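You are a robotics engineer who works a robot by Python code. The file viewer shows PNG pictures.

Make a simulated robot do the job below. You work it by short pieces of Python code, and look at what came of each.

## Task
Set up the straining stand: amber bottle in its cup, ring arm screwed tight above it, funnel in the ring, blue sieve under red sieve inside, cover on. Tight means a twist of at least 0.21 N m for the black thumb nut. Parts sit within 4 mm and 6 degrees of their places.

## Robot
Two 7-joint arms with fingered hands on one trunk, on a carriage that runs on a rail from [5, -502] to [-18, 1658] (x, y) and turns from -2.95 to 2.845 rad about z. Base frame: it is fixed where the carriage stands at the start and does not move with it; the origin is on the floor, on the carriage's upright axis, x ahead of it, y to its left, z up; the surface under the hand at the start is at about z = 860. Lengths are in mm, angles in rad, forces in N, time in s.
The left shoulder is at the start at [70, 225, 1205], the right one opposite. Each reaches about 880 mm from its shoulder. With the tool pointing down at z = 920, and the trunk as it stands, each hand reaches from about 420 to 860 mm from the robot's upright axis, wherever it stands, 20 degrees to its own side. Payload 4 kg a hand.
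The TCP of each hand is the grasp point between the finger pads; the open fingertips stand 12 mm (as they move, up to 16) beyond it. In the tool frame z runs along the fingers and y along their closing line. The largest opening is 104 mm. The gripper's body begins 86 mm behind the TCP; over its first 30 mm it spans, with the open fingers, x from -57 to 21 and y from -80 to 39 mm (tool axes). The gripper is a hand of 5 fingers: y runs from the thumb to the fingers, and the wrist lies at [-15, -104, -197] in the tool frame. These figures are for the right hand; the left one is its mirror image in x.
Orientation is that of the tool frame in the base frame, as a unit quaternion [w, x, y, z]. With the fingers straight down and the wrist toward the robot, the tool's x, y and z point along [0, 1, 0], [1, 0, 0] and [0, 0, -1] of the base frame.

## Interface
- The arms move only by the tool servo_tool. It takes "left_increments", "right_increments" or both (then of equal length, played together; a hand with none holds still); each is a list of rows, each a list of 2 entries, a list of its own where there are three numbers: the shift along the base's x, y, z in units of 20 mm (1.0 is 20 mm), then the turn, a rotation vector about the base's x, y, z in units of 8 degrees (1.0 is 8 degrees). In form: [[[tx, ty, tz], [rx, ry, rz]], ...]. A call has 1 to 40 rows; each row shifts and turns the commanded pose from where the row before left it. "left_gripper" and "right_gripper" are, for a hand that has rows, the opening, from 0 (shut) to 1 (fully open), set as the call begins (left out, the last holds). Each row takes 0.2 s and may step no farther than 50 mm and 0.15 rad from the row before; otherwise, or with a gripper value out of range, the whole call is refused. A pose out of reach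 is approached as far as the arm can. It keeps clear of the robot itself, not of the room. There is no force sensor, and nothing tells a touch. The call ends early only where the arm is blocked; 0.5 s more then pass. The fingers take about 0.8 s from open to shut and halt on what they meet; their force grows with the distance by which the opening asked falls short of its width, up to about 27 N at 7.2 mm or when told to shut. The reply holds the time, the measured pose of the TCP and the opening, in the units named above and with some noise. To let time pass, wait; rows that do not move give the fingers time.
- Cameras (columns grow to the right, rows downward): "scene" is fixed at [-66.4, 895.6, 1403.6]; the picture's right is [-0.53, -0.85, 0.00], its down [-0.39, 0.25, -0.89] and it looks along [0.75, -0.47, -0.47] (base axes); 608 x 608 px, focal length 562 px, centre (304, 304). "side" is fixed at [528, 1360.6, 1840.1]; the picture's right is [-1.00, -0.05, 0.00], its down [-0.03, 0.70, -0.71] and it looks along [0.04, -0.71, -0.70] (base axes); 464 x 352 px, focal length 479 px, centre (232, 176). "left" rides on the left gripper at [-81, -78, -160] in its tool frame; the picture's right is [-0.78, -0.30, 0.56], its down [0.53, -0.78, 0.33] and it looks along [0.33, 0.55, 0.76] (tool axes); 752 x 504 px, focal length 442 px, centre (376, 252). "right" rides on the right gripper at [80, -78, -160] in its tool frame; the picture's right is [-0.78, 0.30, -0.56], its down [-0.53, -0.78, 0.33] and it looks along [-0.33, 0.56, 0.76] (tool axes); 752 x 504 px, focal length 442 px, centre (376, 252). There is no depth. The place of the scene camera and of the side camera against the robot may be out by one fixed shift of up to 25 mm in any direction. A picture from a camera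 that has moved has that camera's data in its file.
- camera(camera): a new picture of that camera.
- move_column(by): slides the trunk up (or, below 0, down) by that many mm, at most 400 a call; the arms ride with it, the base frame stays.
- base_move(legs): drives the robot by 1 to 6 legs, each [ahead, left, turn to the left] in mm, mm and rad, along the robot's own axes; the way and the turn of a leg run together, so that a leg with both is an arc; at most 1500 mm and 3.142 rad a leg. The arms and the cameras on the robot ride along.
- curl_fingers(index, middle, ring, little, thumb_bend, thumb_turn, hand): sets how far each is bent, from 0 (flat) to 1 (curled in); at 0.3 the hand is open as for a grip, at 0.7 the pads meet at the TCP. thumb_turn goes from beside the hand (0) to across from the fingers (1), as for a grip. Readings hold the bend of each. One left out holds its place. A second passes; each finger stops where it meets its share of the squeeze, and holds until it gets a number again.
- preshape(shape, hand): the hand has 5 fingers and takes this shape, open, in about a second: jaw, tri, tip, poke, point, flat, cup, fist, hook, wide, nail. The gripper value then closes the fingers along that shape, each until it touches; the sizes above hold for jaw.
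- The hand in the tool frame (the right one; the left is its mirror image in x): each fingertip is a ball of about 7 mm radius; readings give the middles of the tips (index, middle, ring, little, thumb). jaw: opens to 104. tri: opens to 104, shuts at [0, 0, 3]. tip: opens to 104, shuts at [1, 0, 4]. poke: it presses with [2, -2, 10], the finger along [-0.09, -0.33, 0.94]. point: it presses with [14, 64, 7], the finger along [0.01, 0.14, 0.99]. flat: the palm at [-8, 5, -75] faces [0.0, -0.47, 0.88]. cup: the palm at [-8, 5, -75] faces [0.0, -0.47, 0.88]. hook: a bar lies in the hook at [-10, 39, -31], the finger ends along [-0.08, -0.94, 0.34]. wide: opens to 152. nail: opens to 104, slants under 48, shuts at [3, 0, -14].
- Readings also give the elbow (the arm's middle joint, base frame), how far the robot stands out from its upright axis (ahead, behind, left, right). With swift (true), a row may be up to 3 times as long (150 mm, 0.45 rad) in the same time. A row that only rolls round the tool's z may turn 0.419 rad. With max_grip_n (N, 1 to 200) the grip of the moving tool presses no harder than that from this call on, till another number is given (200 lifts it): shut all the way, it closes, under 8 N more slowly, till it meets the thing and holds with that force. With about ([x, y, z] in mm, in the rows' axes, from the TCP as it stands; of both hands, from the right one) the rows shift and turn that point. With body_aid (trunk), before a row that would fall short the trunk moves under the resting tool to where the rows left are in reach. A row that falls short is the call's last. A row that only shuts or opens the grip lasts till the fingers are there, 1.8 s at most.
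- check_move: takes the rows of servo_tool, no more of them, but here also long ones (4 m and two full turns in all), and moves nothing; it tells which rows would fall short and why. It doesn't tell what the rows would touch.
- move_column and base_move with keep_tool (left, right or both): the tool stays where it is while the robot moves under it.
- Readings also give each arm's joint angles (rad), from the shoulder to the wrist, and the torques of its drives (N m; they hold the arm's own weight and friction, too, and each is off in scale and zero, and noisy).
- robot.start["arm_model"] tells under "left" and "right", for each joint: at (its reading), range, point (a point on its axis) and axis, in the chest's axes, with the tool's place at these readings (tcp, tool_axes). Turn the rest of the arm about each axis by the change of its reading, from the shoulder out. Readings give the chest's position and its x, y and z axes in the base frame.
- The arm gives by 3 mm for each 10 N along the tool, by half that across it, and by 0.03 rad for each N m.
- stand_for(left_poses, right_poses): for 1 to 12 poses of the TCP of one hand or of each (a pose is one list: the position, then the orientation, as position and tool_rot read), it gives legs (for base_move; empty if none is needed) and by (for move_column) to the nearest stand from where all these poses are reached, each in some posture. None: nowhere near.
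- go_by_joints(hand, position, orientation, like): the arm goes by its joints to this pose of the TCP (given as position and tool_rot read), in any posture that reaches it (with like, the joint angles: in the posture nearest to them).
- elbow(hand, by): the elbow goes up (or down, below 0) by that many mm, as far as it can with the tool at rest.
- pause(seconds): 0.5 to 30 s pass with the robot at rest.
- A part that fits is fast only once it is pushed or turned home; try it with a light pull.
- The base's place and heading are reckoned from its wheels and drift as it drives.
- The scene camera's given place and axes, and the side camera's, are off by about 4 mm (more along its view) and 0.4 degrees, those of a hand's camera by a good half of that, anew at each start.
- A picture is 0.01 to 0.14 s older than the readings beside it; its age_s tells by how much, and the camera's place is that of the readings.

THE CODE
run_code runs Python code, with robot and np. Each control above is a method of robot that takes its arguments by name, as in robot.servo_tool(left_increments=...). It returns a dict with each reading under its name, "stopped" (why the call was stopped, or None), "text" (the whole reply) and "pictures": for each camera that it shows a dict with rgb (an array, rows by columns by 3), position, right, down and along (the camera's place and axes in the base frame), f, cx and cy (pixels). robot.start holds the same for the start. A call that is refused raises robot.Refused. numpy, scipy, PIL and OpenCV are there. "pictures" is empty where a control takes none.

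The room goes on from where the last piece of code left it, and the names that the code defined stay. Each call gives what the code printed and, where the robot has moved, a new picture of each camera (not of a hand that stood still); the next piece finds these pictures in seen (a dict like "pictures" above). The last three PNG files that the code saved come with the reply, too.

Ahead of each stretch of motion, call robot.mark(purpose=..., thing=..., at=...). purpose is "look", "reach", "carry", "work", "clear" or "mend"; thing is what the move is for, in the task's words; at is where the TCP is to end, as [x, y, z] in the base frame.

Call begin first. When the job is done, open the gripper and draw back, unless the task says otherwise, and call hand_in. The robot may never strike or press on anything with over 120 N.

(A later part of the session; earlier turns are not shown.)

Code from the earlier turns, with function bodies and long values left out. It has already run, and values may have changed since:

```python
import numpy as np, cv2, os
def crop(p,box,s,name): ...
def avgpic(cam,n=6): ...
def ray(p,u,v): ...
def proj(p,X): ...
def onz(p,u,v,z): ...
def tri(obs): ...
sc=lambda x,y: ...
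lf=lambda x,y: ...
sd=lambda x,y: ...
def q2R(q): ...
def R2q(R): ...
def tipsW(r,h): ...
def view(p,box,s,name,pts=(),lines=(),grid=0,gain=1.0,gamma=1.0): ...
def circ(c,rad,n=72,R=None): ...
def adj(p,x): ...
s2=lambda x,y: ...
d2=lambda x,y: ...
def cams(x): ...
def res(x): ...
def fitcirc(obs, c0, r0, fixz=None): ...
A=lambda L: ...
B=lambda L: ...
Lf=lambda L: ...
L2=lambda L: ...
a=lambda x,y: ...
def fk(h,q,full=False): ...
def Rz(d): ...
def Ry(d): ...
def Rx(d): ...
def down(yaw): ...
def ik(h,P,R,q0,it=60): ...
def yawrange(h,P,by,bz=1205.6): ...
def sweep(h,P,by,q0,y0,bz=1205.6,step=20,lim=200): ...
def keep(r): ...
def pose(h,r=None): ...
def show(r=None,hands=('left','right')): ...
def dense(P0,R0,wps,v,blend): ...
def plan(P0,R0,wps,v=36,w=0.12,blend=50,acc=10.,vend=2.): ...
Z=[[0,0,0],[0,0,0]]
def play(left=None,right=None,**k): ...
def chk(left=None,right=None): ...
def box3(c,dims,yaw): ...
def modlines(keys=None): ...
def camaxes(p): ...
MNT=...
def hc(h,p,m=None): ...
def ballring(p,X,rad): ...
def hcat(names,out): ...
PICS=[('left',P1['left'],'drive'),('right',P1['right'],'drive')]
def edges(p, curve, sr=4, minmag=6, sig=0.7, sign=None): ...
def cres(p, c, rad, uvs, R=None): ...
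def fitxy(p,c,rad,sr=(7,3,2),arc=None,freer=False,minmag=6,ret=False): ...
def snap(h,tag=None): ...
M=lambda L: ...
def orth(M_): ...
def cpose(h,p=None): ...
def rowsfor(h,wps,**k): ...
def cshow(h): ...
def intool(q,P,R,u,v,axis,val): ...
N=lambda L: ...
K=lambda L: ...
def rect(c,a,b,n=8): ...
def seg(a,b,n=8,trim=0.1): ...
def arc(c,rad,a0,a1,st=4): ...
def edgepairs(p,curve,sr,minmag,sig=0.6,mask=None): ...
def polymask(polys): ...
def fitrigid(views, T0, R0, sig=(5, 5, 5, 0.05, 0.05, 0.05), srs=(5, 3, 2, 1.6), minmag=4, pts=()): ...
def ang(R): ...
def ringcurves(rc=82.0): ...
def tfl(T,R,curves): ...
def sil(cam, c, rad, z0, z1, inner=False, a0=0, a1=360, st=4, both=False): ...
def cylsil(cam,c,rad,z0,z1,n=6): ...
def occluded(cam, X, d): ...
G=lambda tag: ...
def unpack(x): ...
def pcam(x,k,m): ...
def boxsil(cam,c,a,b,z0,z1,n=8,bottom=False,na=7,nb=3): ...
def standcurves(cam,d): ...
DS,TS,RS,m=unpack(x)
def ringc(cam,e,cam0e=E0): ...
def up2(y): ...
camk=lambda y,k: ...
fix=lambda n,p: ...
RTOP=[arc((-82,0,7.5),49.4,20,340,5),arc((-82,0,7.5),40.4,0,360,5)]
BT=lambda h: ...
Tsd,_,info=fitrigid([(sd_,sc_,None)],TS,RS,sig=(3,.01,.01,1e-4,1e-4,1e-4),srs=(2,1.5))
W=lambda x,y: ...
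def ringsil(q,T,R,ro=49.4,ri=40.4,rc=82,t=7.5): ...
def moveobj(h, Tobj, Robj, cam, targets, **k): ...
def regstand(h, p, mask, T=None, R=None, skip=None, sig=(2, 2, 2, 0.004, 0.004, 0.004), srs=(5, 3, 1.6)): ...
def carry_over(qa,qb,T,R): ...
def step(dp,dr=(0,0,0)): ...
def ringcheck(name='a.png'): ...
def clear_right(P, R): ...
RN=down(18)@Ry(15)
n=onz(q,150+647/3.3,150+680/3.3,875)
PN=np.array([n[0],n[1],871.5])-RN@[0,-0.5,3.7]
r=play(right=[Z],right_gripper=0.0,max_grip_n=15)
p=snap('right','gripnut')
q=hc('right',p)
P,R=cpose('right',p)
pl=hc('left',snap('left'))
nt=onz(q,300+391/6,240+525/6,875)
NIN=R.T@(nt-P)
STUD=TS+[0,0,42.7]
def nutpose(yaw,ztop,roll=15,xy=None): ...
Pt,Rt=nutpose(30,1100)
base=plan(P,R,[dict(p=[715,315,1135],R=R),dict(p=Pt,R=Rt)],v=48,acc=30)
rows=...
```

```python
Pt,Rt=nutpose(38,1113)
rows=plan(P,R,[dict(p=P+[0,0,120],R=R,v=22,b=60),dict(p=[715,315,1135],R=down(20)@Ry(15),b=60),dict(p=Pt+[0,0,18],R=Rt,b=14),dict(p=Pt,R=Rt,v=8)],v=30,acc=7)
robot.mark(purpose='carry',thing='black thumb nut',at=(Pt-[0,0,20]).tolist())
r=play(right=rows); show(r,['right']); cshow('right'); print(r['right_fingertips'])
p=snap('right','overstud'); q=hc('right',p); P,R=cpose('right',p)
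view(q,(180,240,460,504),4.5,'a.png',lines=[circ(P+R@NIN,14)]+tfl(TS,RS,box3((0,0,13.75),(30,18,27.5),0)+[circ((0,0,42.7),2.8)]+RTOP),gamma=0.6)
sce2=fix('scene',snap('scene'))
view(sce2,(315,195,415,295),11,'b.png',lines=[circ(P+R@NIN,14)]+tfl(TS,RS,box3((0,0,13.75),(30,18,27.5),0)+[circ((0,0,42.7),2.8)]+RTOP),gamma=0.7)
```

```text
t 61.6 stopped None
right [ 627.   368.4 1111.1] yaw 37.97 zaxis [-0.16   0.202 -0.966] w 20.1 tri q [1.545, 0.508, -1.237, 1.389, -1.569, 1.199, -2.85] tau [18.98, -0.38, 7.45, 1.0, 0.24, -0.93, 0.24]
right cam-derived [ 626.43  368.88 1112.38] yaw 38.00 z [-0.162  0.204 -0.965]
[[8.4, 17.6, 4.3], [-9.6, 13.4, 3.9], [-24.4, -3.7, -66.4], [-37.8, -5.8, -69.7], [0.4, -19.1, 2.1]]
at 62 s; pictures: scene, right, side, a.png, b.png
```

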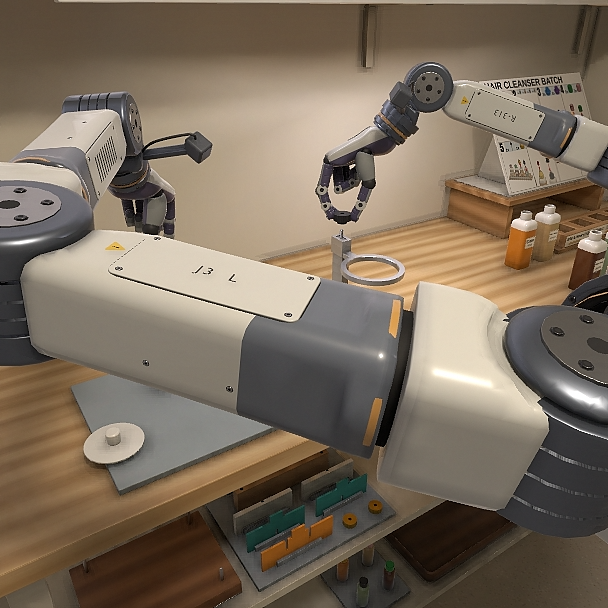

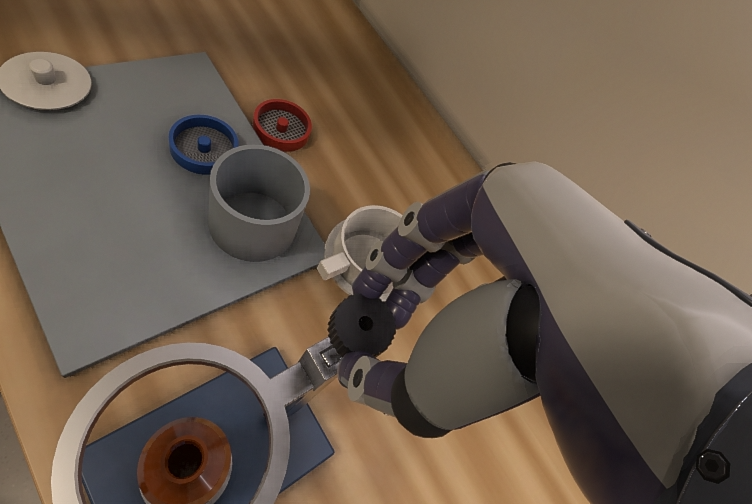

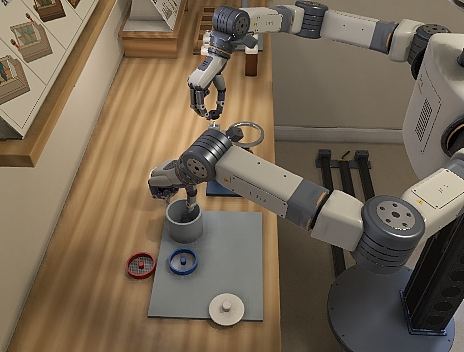

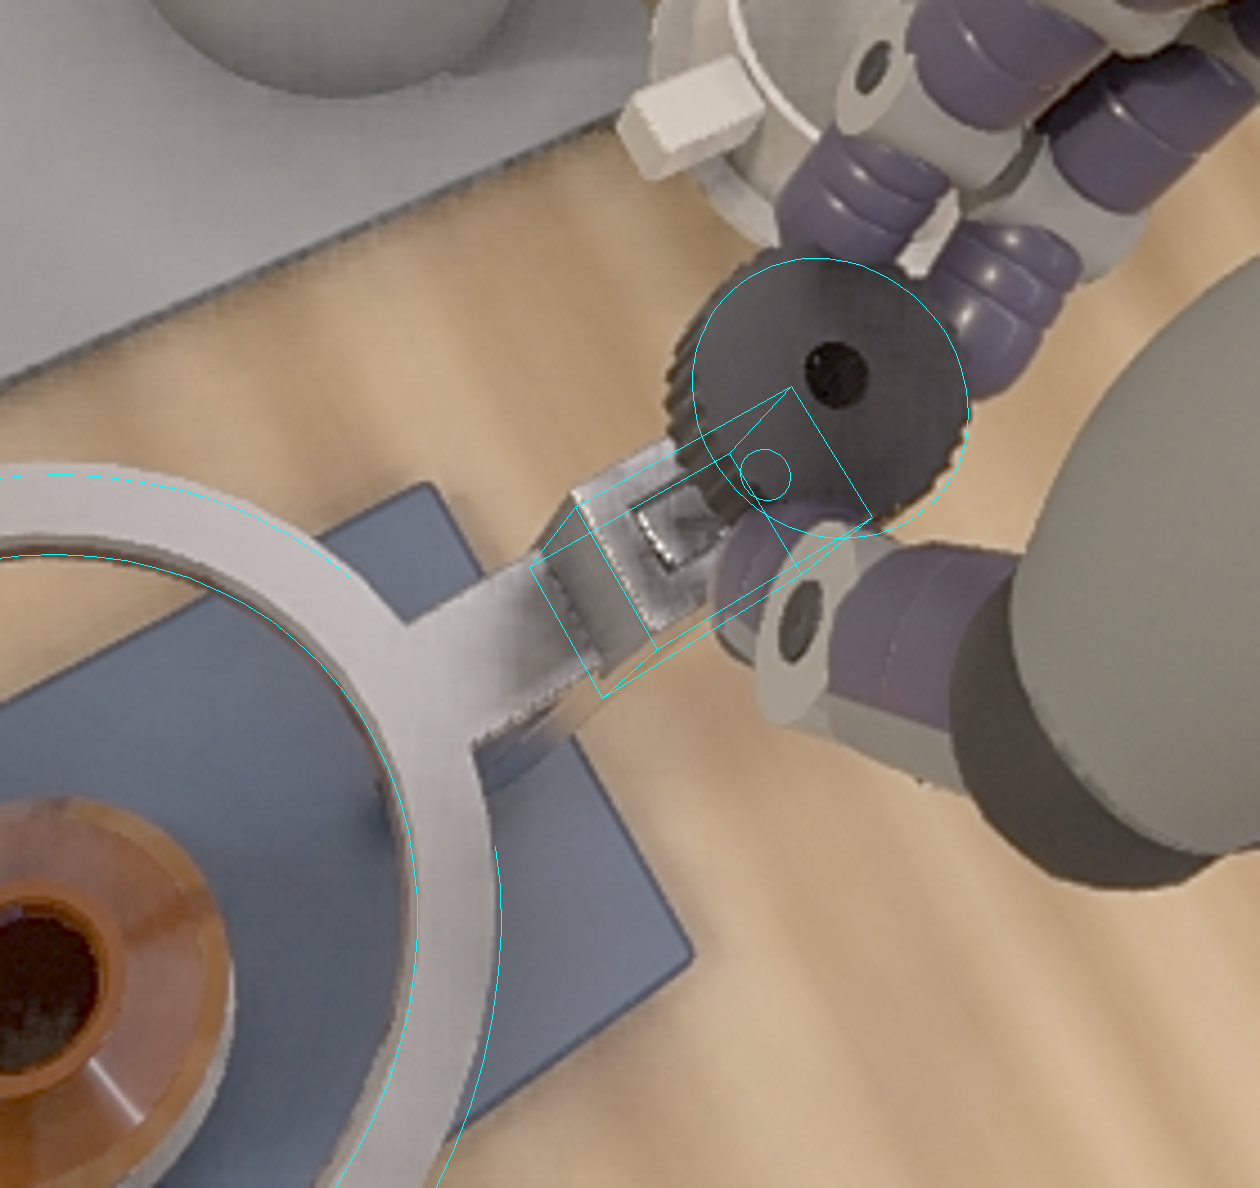

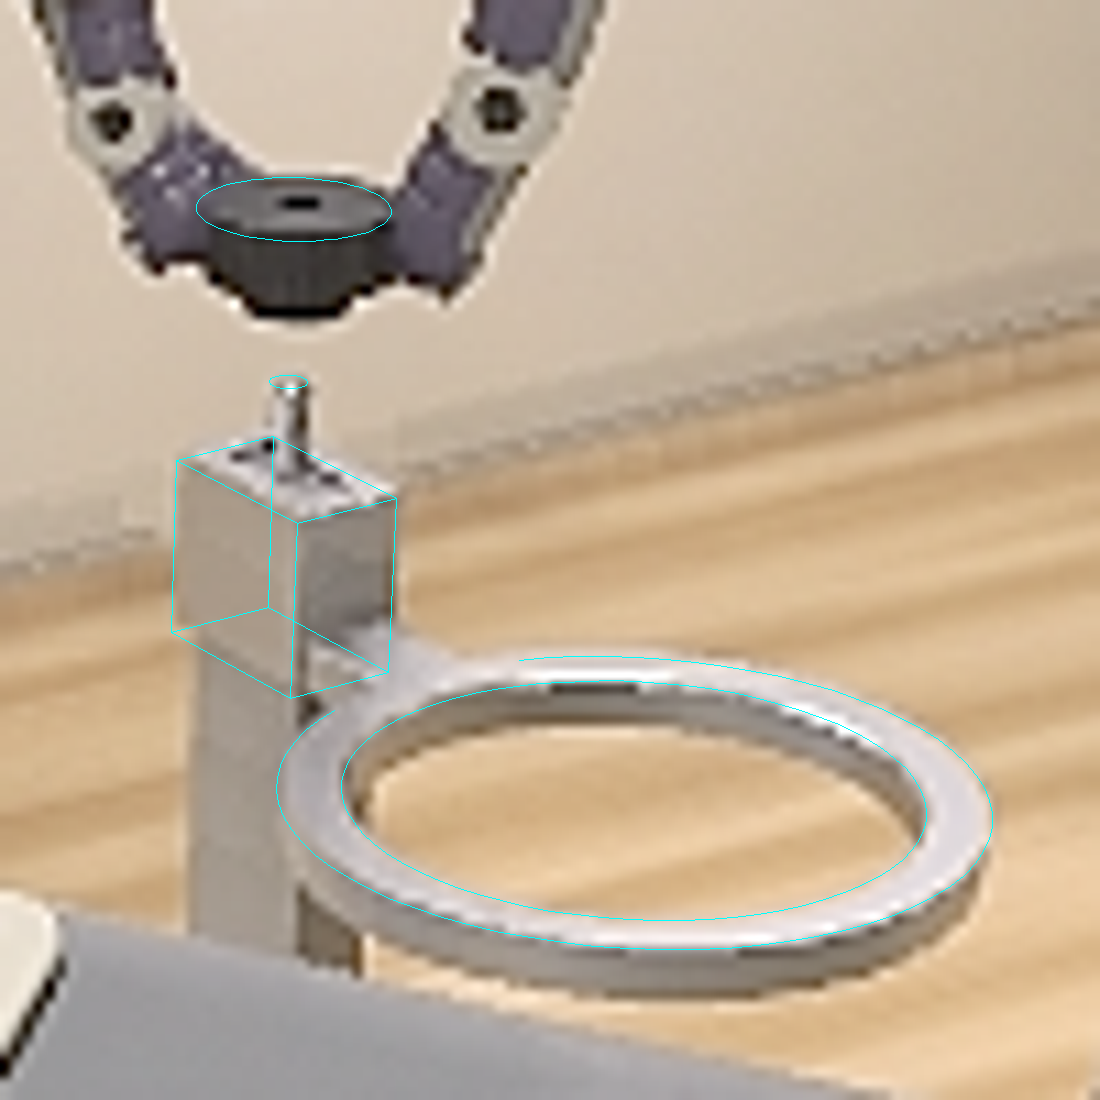

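```python
def regcam(q,curvesW,mask=None,sig=(2,2,2,.004,.004,.004),srs=(5,3,1.6),pts=(),minmag=4):
    c0=np.array(q['position'],float)
    T_,R_,info=fitrigid([(q,[np.array(cv)-c0 for cv in curvesW],mask)],c0,np.eye(3),sig=sig,srs=srs,pts=[(q,np.array(X)-c0,uv) for X,uv in pts],minmag=minmag)
    q2=dict(q); q2['position']=c0-R_.T@(T_-c0)
    for k in('right','down','along'): q2[k]=R_.T@np.array(q[k])
    return q2,info
view(q,(295,290,405,400),11,'a.png',gamma=0.6,grid=5)
view(sce2,(325,205,360,260),22,'b.png',gamma=0.7,grid=5)
sd4=adj(fix('side',snap('side')),np.r_[TS-Tsd,0,0,0])
view(sd4,(198,100,232,135),30,'c.png',gamma=0.7,grid=5,lines=[circ(P+R@NIN,14),circ(STUD,2.8)])
```

```text
at 62 s; pictures: a.png, b.png, c.png
```

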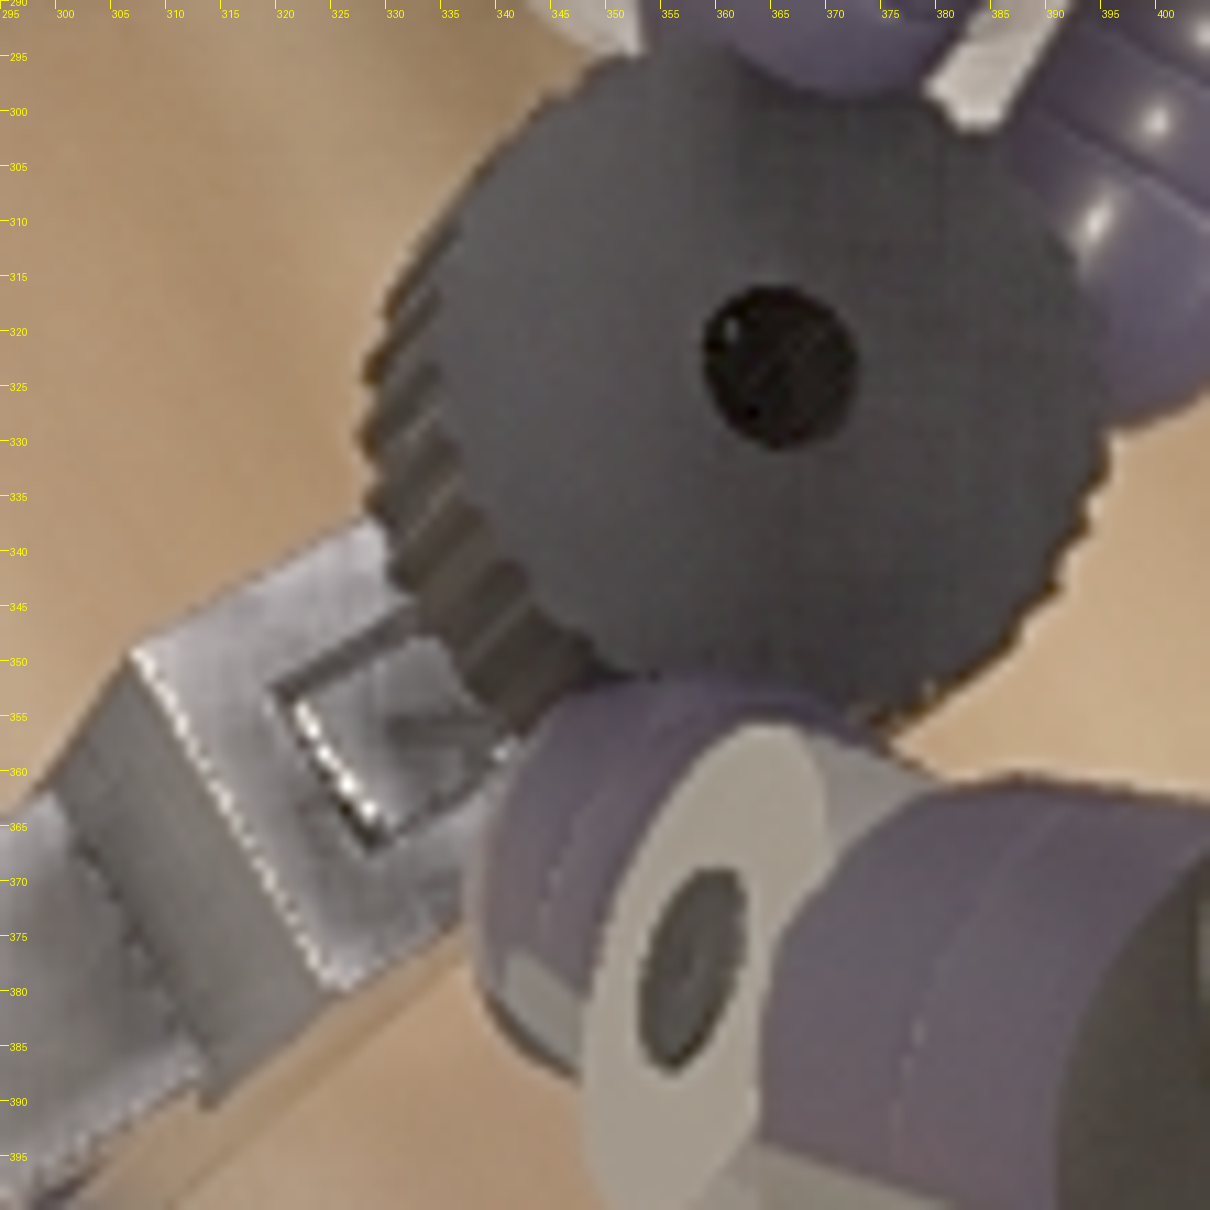

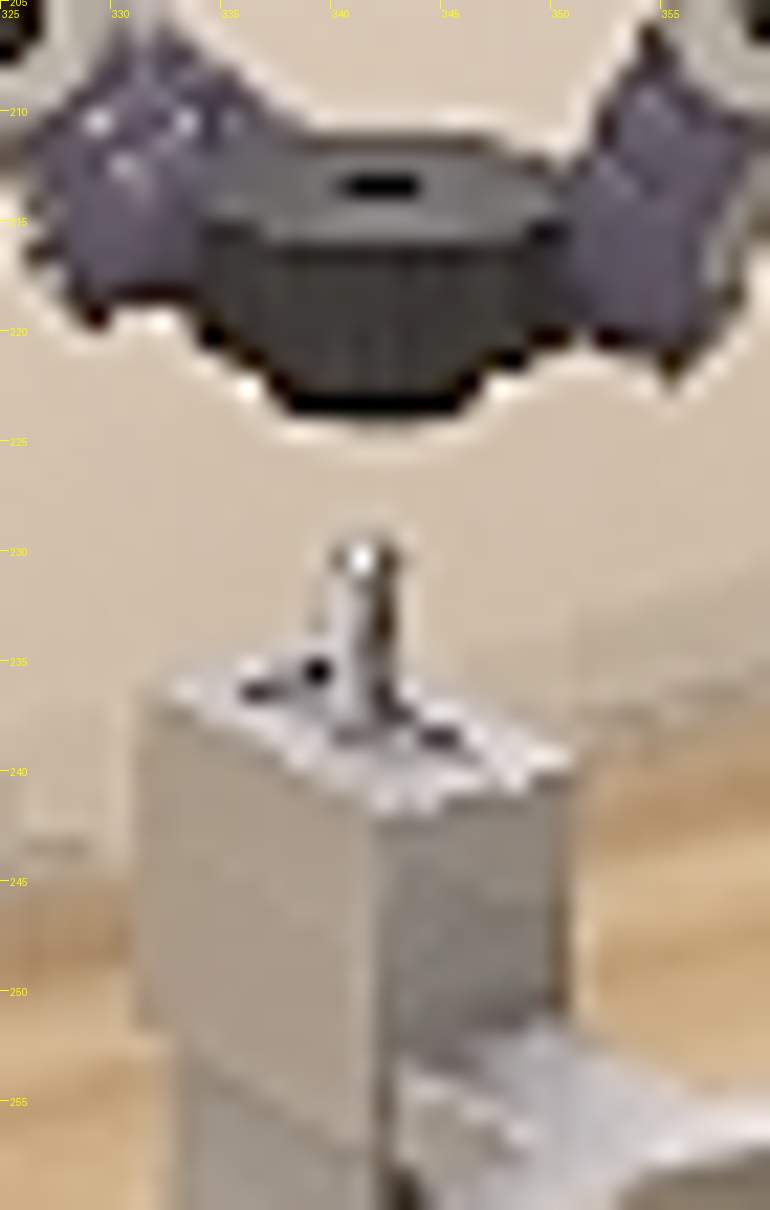

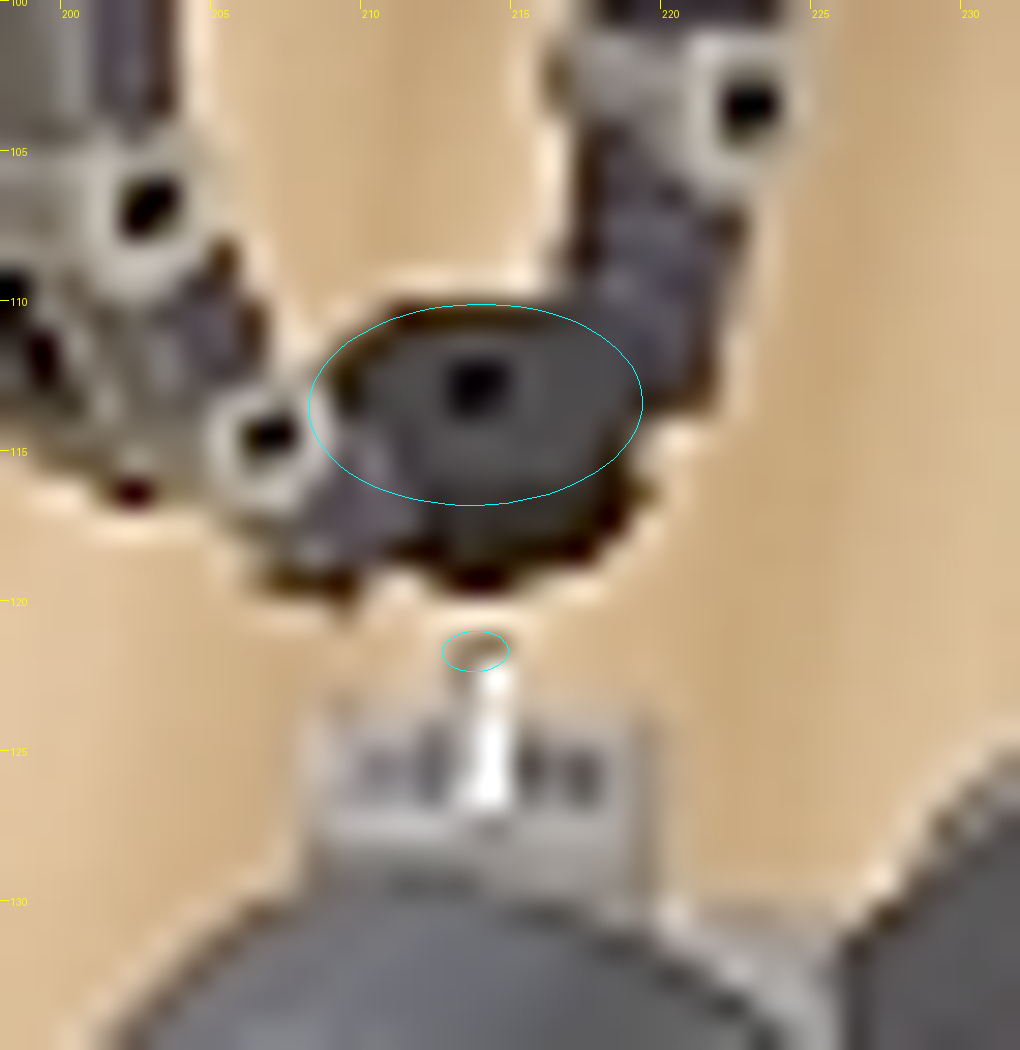

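```python
U_=lambda x,y:np.array([295+x/11,290+y/11]); SF=lambda X:TS+RS@np.array(X,float)
HANDR=[(752,300),(540,155),(480,160),(400,205),(350,275),(328,320),(330,345),(338,400),(440,445),(540,410),(580,504),(752,504)]
mR=polymask([HANDR,[(130,415),(240,415),(240,504),(130,504)]])
RA=RS@Rz(-0.4)
plate=[seg((24.1,-50,-168),(24.1,-5,-168),8),seg((-20,54,-168),(22,54,-168),6),seg((-110,54,-168),(-60,54,-168),6)]
curv=tfl(TS,RA,ringsil(q,TS,RA,t=7))+tfl(TS,RS,plate)+tfl(TS,RA,[seg((-15,9,27.5),(-2,9,27.5),5),seg((-15,9,27.5),(-15,9,10),4),seg((-16,7.8,7),(-32,7.8,7),5)])
pts=[(SF((-15,9,27.5)),U_(128,648)),(SF((-15,-9,27.5)),U_(338,995)),(SF((-15,-9,0)),U_(205,1112)),(SF((-10.5,4.6,27.5)),U_(268,690)),(SF((-10.5,-4.6,27.5)),U_(372,855)),(SF((-9.75,3.5,26.8)),U_(292,705)),(SF((-9.75,-3.5,26.8)),U_(382,838))]
qR,info=regcam(q,curv,mR,pts=pts,srs=(6,3,1.6)); print(info,qR['position']-np.array(q['position']))
for X,uv in pts: print((proj(qR,X)-uv).round(2),end=' ')
print()
print('stud in scene',proj(sce2,STUD),'seen',(341.5,229.9),' side',proj(sd4,STUD),(214.2,121.7))
def shiftcam(c,X,uv):
    e=np.array(uv)-proj(c,X); z=(X-np.array(c['position']))@np.array(c['along'])
    return adj(c,np.r_[-(np.array(c['right'])*e[0]+np.array(c['down'])*e[1])*z/c['f'],0,0,0])
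sceR=shiftcam(sce2,STUD,(341.4,229.8)); sdR=shiftcam(sd4,STUD,(214.05,121.7))
for nm,o in [('right+scene',[(qR,366.0,323.4),(sceR,342.2,213.45)]),('right+side',[(qR,366.0,323.4),(sdR,213.9,112.9)]),('all',[(qR,366.0,323.4),(sceR,342.2,213.45),(sdR,213.9,112.9)])]:
    X,e=tri(o); print(nm,X-STUD,e)
def nutsil(c,T,R_):
    cam=R_.T@(np.array(c['position'])-T)
    return sil(cam,(0,0),13.9,-10.3,0,False,0,360,6)
mN=polymask([[(352,280),(352,296),(379,301),(378,280)],[(387,290),(386,305),(396,329),(420,329),(420,290)],[(338,358),(348,349),(372,354),(380,400),(338,400)],[(300,336),(329,336),(342,358),(330,380),(300,380)]])
Tn,Rn,info=fitrigid([(qR,nutsil(qR,X,np.eye(3))+[arc((0,0,0),3.2,0,360,15)],mN)],X,np.eye(3),sig=(2,2,1,.05,.05,.001),srs=(3,2,1.5),minmag=3); print('fit',Tn-STUD,ang(Rn),info)
view(qR,(180,270,420,504),5,'a.png',lines=curv+tfl(Tn,Rn,nutsil(qR,X,np.eye(3))+[arc((0,0,0),3.2,0,360,15)]),gamma=0.6)
view(sceR,(325,205,360,260),22,'b.png',gamma=0.7,lines=tfl(Tn,Rn,[circ((0,0,0),14),circ((0,0,-10.3),14),circ((0,0,-15.5),7.5)])+[circ(STUD,2.8)])
```

```text
{'n': 153, 'med': np.float64(0.31), 'sd': array([0.241, 0.313, 0.2  , 0.001, 0.001, 0.001])} [-1.48  -0.613 -0.219]
[0.57 0.56] [-0.05  0.43] [-0.25  0.82] [-0.16 -0.07] [-0.21  0.78] [-0.31  0.09] [-1.36  0.  ] 
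stud in scene [341.233 229.725] seen (341.5, 229.9)  side [213.847 121.713] (214.2, 121.7)
right+scene [-0.745  0.251 27.72 ] [[-0.1, 0.2], [-0.1, -0.0]]
right+side [-0.602  0.269 27.917] [[0.3, -0.1], [0.1, 0.1]]
all [-0.612  0.177 27.75 ] [[0.3, 0.2], [-0.1, -0.1], [0.1, 0.1]]
fit [-1.71   0.078 29.801] [1.65 0.09 0.  ] {'n': 48, 'med': np.float64(0.26), 'sd': array([0.383, 0.116, 0.768, 0.021, 0.018, 0.001])}
at 62 s; pictures: a.png, b.png
```

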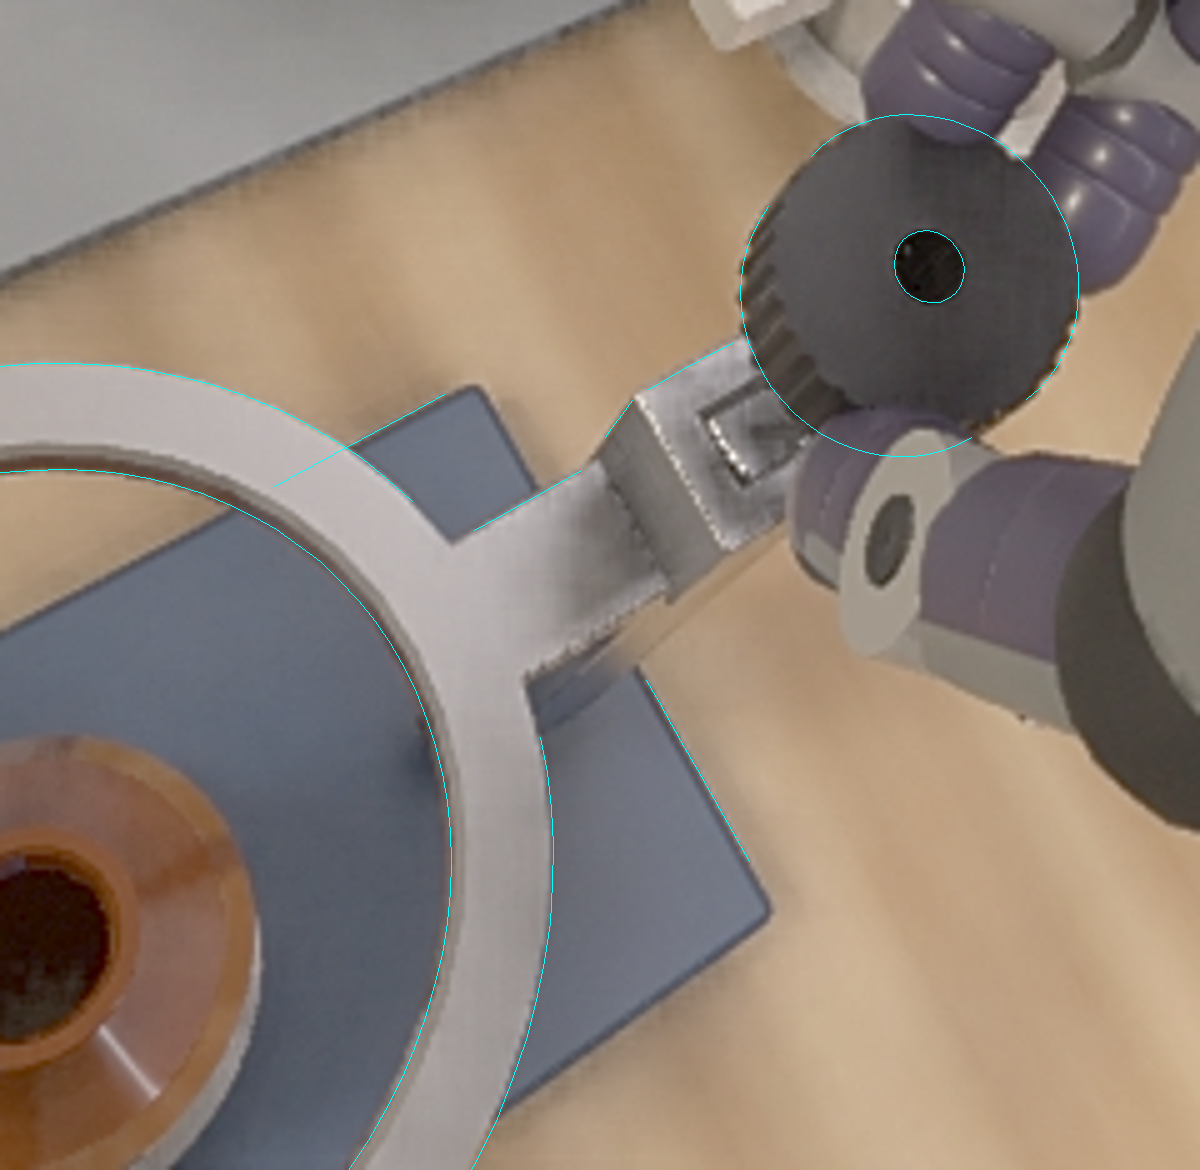

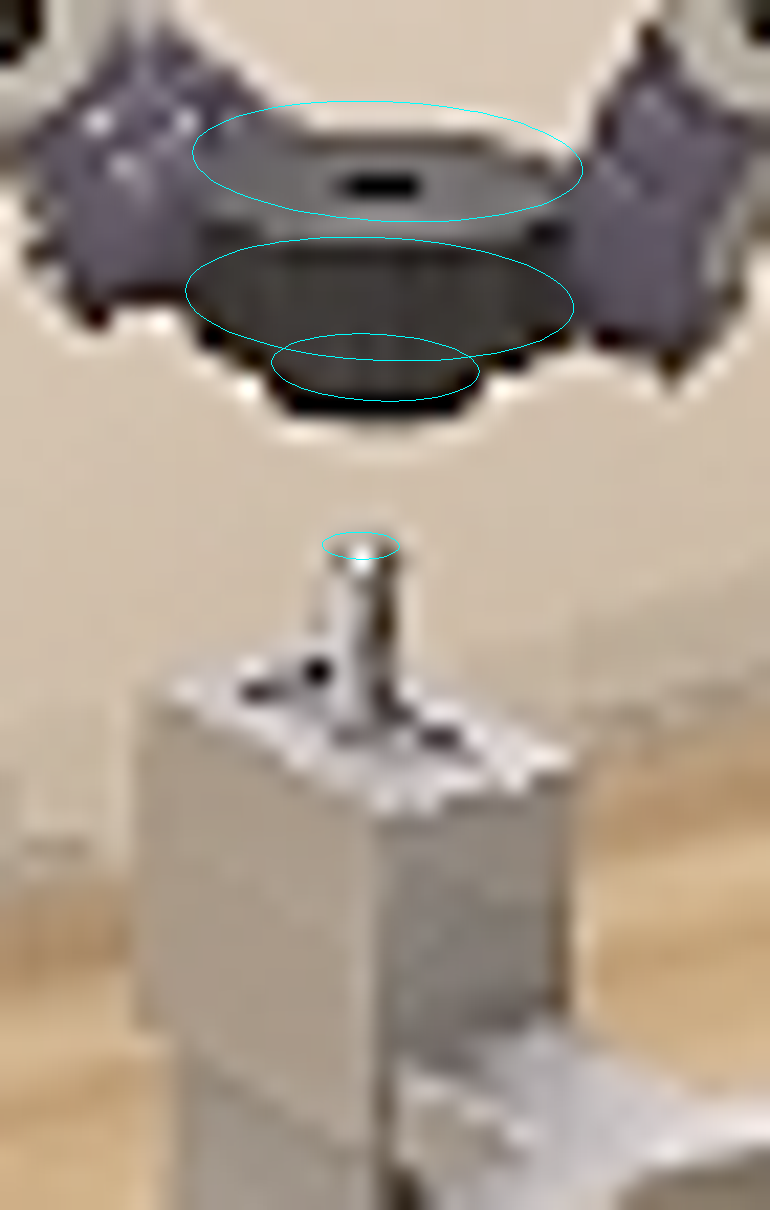

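```python
NT0=X.copy(); qR0=qR
r=play(right=[step((0.3,-0.1,-1.5)),step((0.3,-0.1,-3)),step((0,0,-3)),step((0,0,-2.2)),step((0,0,-1.0))]); show(r,['right'])
def darkspot(p,uv,rad,thr=0.5):
    a=p['rgb'].astype(float).mean(2); u0,v0=uv
    for it in range(3):
        ys,xs=np.mgrid[int(v0-rad):int(v0+rad)+1,int(u0-rad):int(u0+rad)+1]; w_=a[ys,xs]; ins=np.hypot(xs+.5-u0,ys+.5-v0)<=rad
        bg=np.percentile(w_[ins],75); lo=w_[ins].min(); ww=np.clip((bg-w_)/(bg-lo+1e-6)-0.25,0,0.5)*ins
        u0=((xs+.5)*ww).sum()/ww.sum(); v0=((ys+.5)*ww).sum()/ww.sum()
    return np.array([u0,v0])
def newfix(name,ref):
    p=dict(ref); p.pop('_g0.6',None); p['rgb']=snap(name)['rgb']; return p
def regR(p,mask=None):
    q=hc('right',p); curv=tfl(TS,RA,ringsil(q,TS,RA,t=7))+tfl(TS,RS,plate)+tfl(TS,RA,[seg((-16,7.8,7),(-32,7.8,7),5)])
    return regcam(q,curv,mR if mask is None else mask,srs=(6,3,1.6))
print(darkspot(qR0,(366,323.4),11),darkspot(sceR,(342.2,213.45),2.2))
q0b,info=regR(G('overstud')); NT0b,_=carry_over(qR0,q0b,NT0,np.eye(3)); print('same picture, edges only',NT0b-NT0)
p=snap('right','ontip'); qR,info=regR(p); print(info); uv=darkspot(qR,(366,323.4),11); print(uv)
Tn,_=carry_over(qR0,qR,NT0,np.eye(3)); print('nut top - stud',Tn-STUD)
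s_=newfix('scene',sceR)
view(s_,(325,205,360,260),16,'b1.png',gamma=0.7,lines=tfl(Tn,np.eye(3),[circ((0,0,0),14),circ((0,0,-15.5),7.5)]))
view(newfix('side',sdR),(198,100,232,135),20,'b2.png',gamma=0.7,lines=tfl(Tn,np.eye(3),[circ((0,0,0),14),circ((0,0,0),3)])); hcat(['b1.png','b2.png'],'b.png')
view(qR,(180,270,420,504),5,'a.png',lines=tfl(TS,RA,box3((0,0,13.75),(30,18,27.5),0)+ringsil(qR,TS,RA,t=7)),gamma=0.6)
```

```text
t 62.7 stopped None
right [ 628.5  369.8 1099.9] yaw 37.96 zaxis [-0.161  0.204 -0.966] w 19.7 tri q [1.527, 0.508, -1.244, 1.393, -1.58, 1.182, -2.852] tau [19.02, -1.42, 7.64, 0.82, 0.25, -0.97, 0.19]
[365.888 323.41 ] [342.216 213.141]
same picture, edges only [0.158 0.475 0.214]
{'n': 128, 'med': np.float64(0.29), 'sd': array([0.256, 0.272, 0.218, 0.001, 0.001, 0.002])}
[366.27  323.064]
nut top - stud [ 0.158  2.066 16.503]
at 63 s; pictures: scene, right, side, b.png, a.png
```

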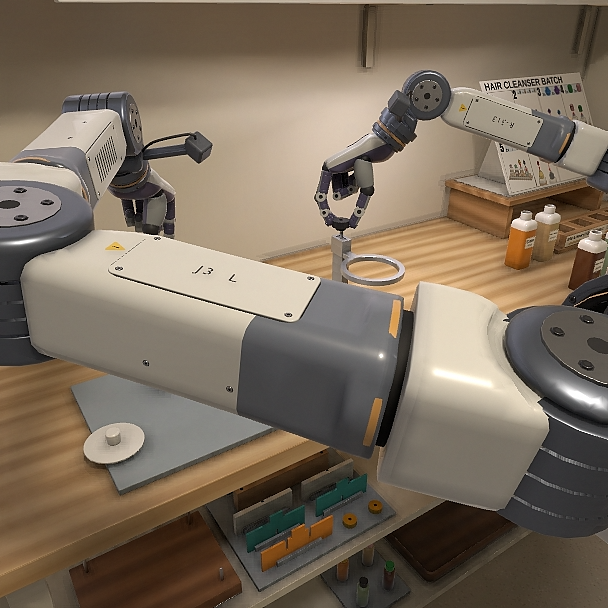

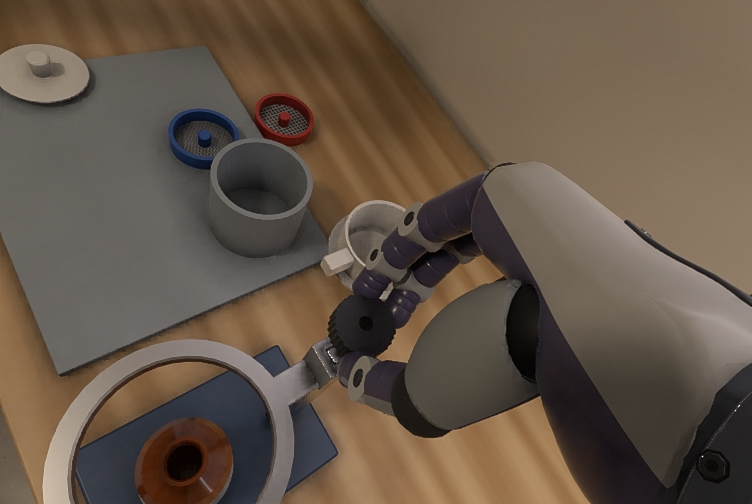

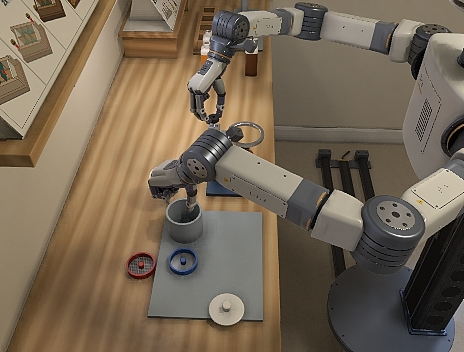

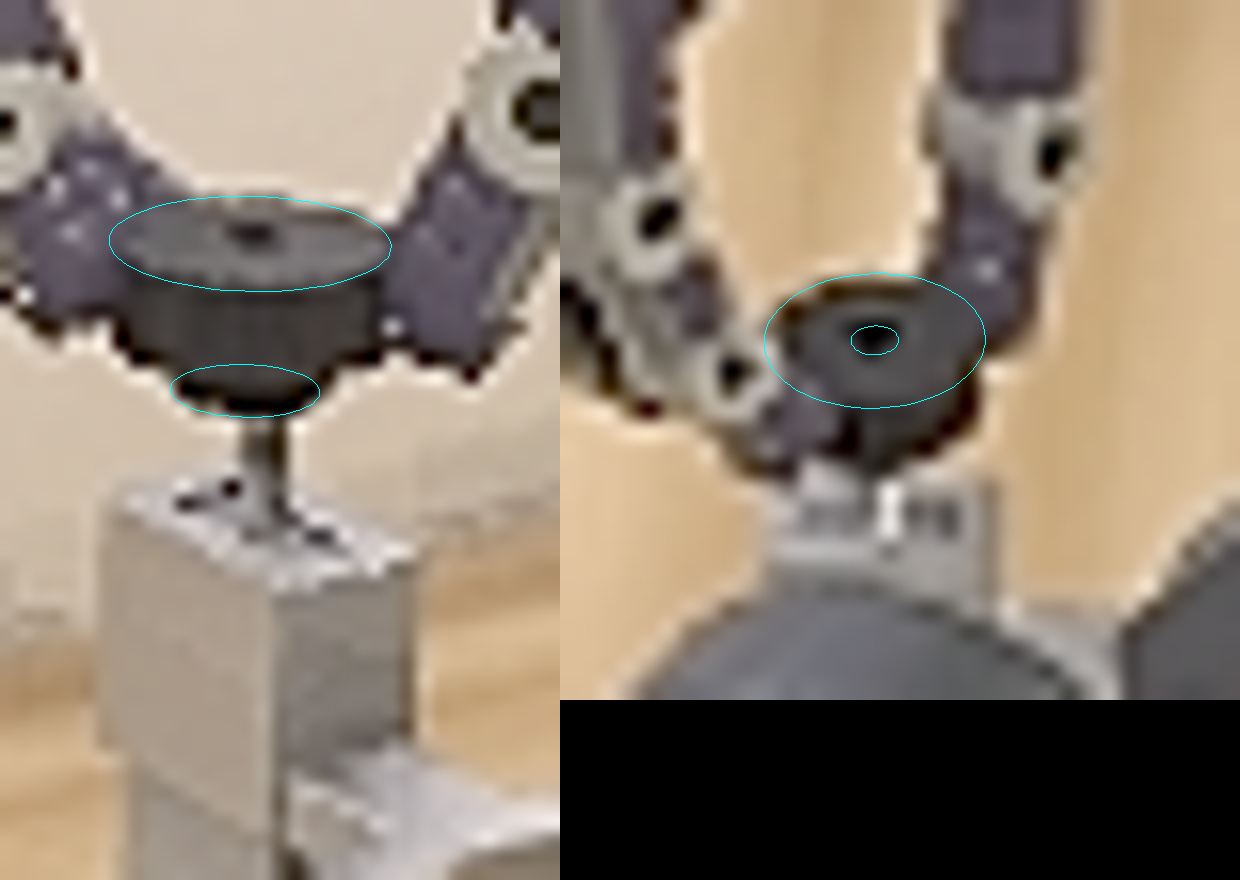

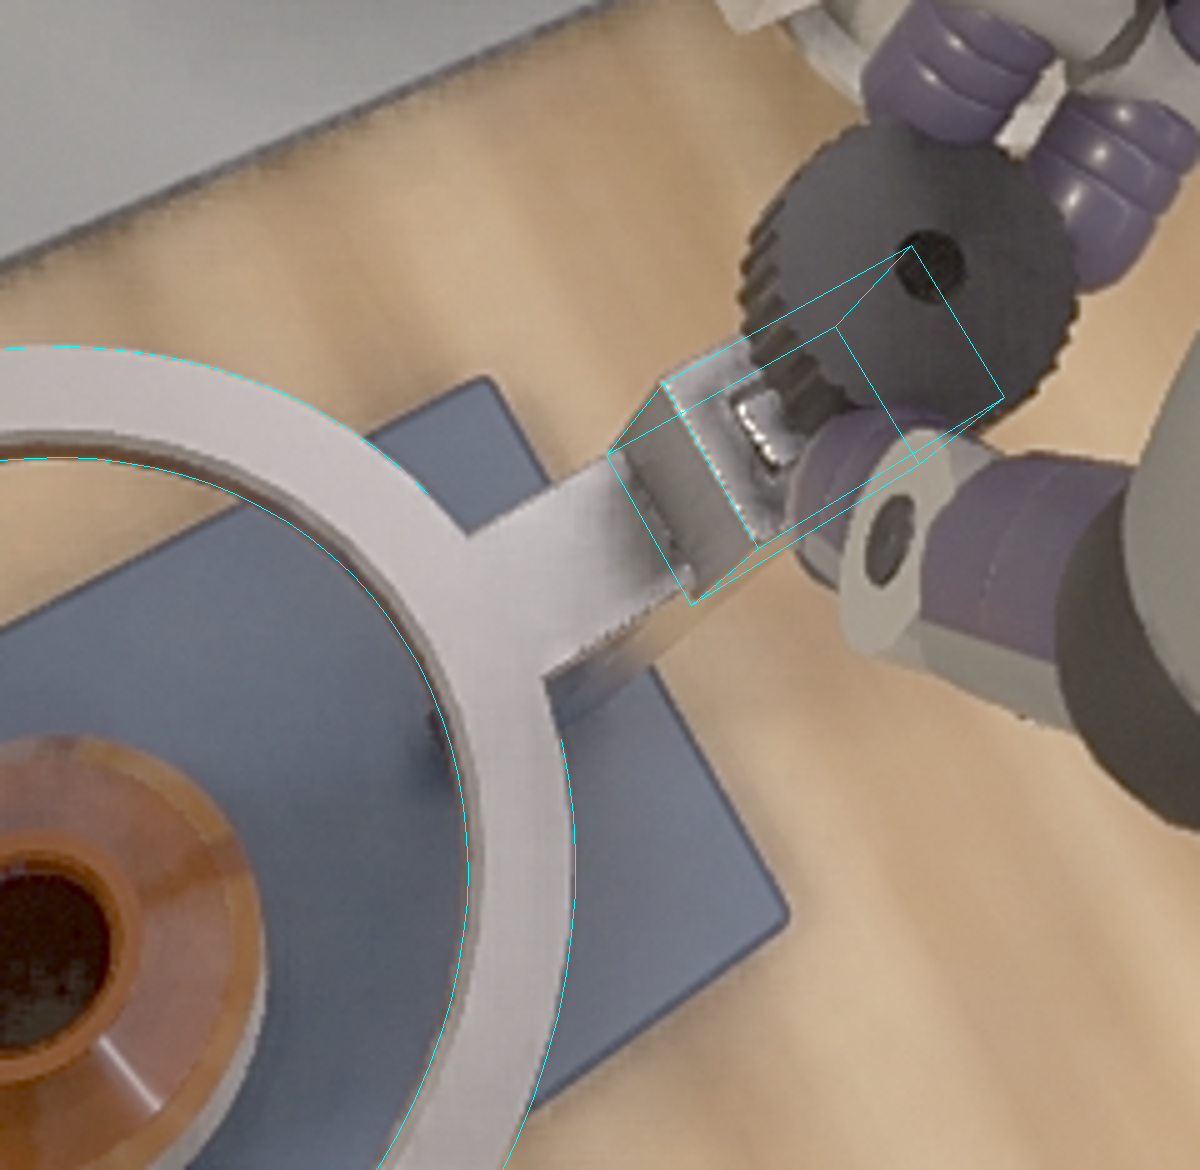

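```python
def nutcheck(pic=True):
    p=snap('right'); qR,info=regR(p); uv=darkspot(qR,(366,323.4),11)
    Tn,_=carry_over(qR0,qR,NT0,np.eye(3)); print('hole px',uv,'nut top - stud, if unchanged in hand',Tn-STUD-[0.08,0.25,0.1],info['med'])
    s_=newfix('scene',sceR); us=darkspot(s_,proj(s_,Tn),2.2); X,e=tri([(qR,*uv),(s_,*us)]); print('triangulated',X-STUD,e)
    if pic:
        view(s_,(322,205,362,260),16,'b1.png',gamma=0.7,lines=tfl(np.r_[STUD[:2],X[2]],np.eye(3),[circ((0,0,0),14),circ((0,0,-15.5),7.5)]))
        view(qR,(290,270,420,420),6,'b2.png',gamma=0.6); hcat(['b1.png','b2.png'],'b.png')
    return qR,X
r=play(right=[step((-0.1,-0.8,0)),step((0,-0.7,0))]); show(r,['right'])
qR,X=nutcheck()
```

```text
t 63.5 stopped None
right [ 627.4  368.3 1100.4] yaw 37.96 zaxis [-0.161  0.204 -0.966] w 19.7 tri q [1.525, 0.513, -1.243, 1.398, -1.578, 1.182, -2.854] tau [19.21, -0.96, 7.59, 0.91, 0.26, -0.86, 0.23]
hole px [366.006 323.152] nut top - stud, if unchanged in hand [-0.157 -0.383 16.413] 0.31
triangulated [-0.651 -0.202 17.137] [[-0.2, 0.7], [-0.2, -0.1]]
at 64 s; pictures: scene, side, b.png
```

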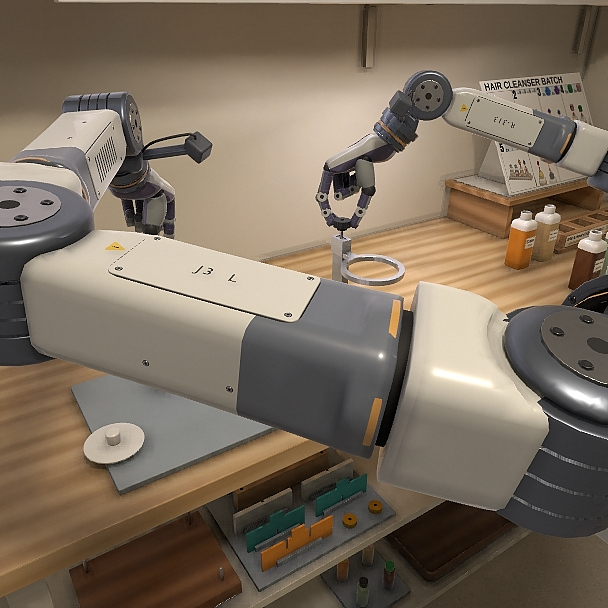

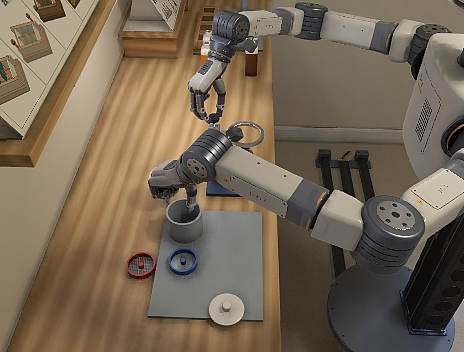

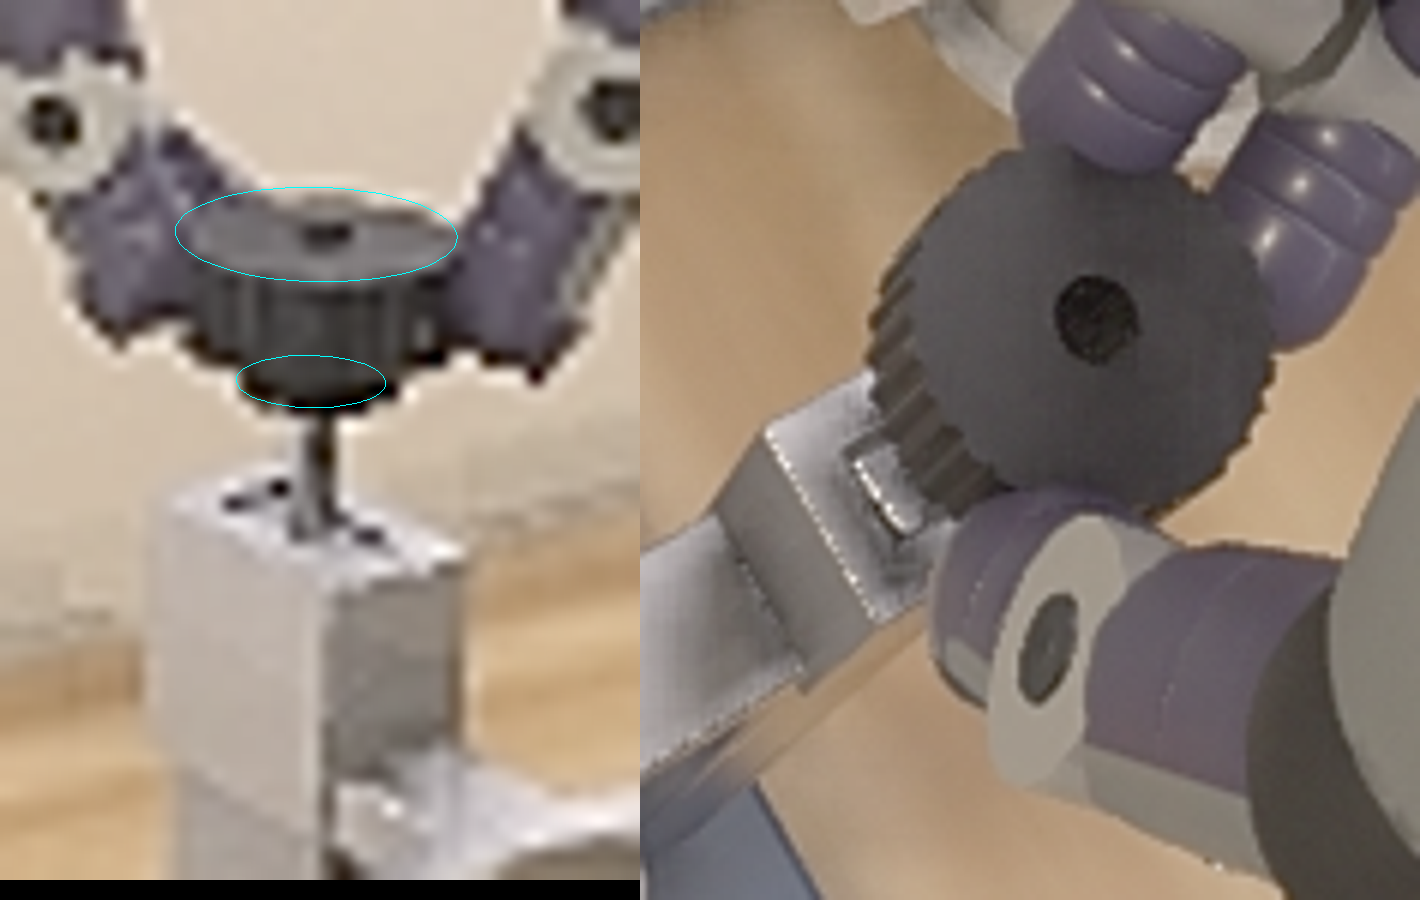

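```python
r=play(right=[step((0.2,0.1,-0.8)),step((0.1,0,-1.2)),step((0,0,-1.2)),step((0,0,-0.8))]); show(r,['right'])
qR,X=nutcheck()
```

```text
t 64.8 stopped None
right [ 628.8  368.3 1096.2] yaw 37.96 zaxis [-0.161  0.204 -0.966] w 19.7 tri q [1.52, 0.511, -1.244, 1.395, -1.58, 1.176, -2.857] tau [19.77, -0.52, 7.78, 1.26, 0.16, -0.81, 0.23]
hole px [366.711 323.396] nut top - stud, if unchanged in hand [ 0.965 -0.123 13.501] 0.28
triangulated [ 0.601 -0.315 14.036] [[-0.4, 1.2], [-0.3, -0.2]]
at 65 s; pictures: scene, right, side, b.png
```

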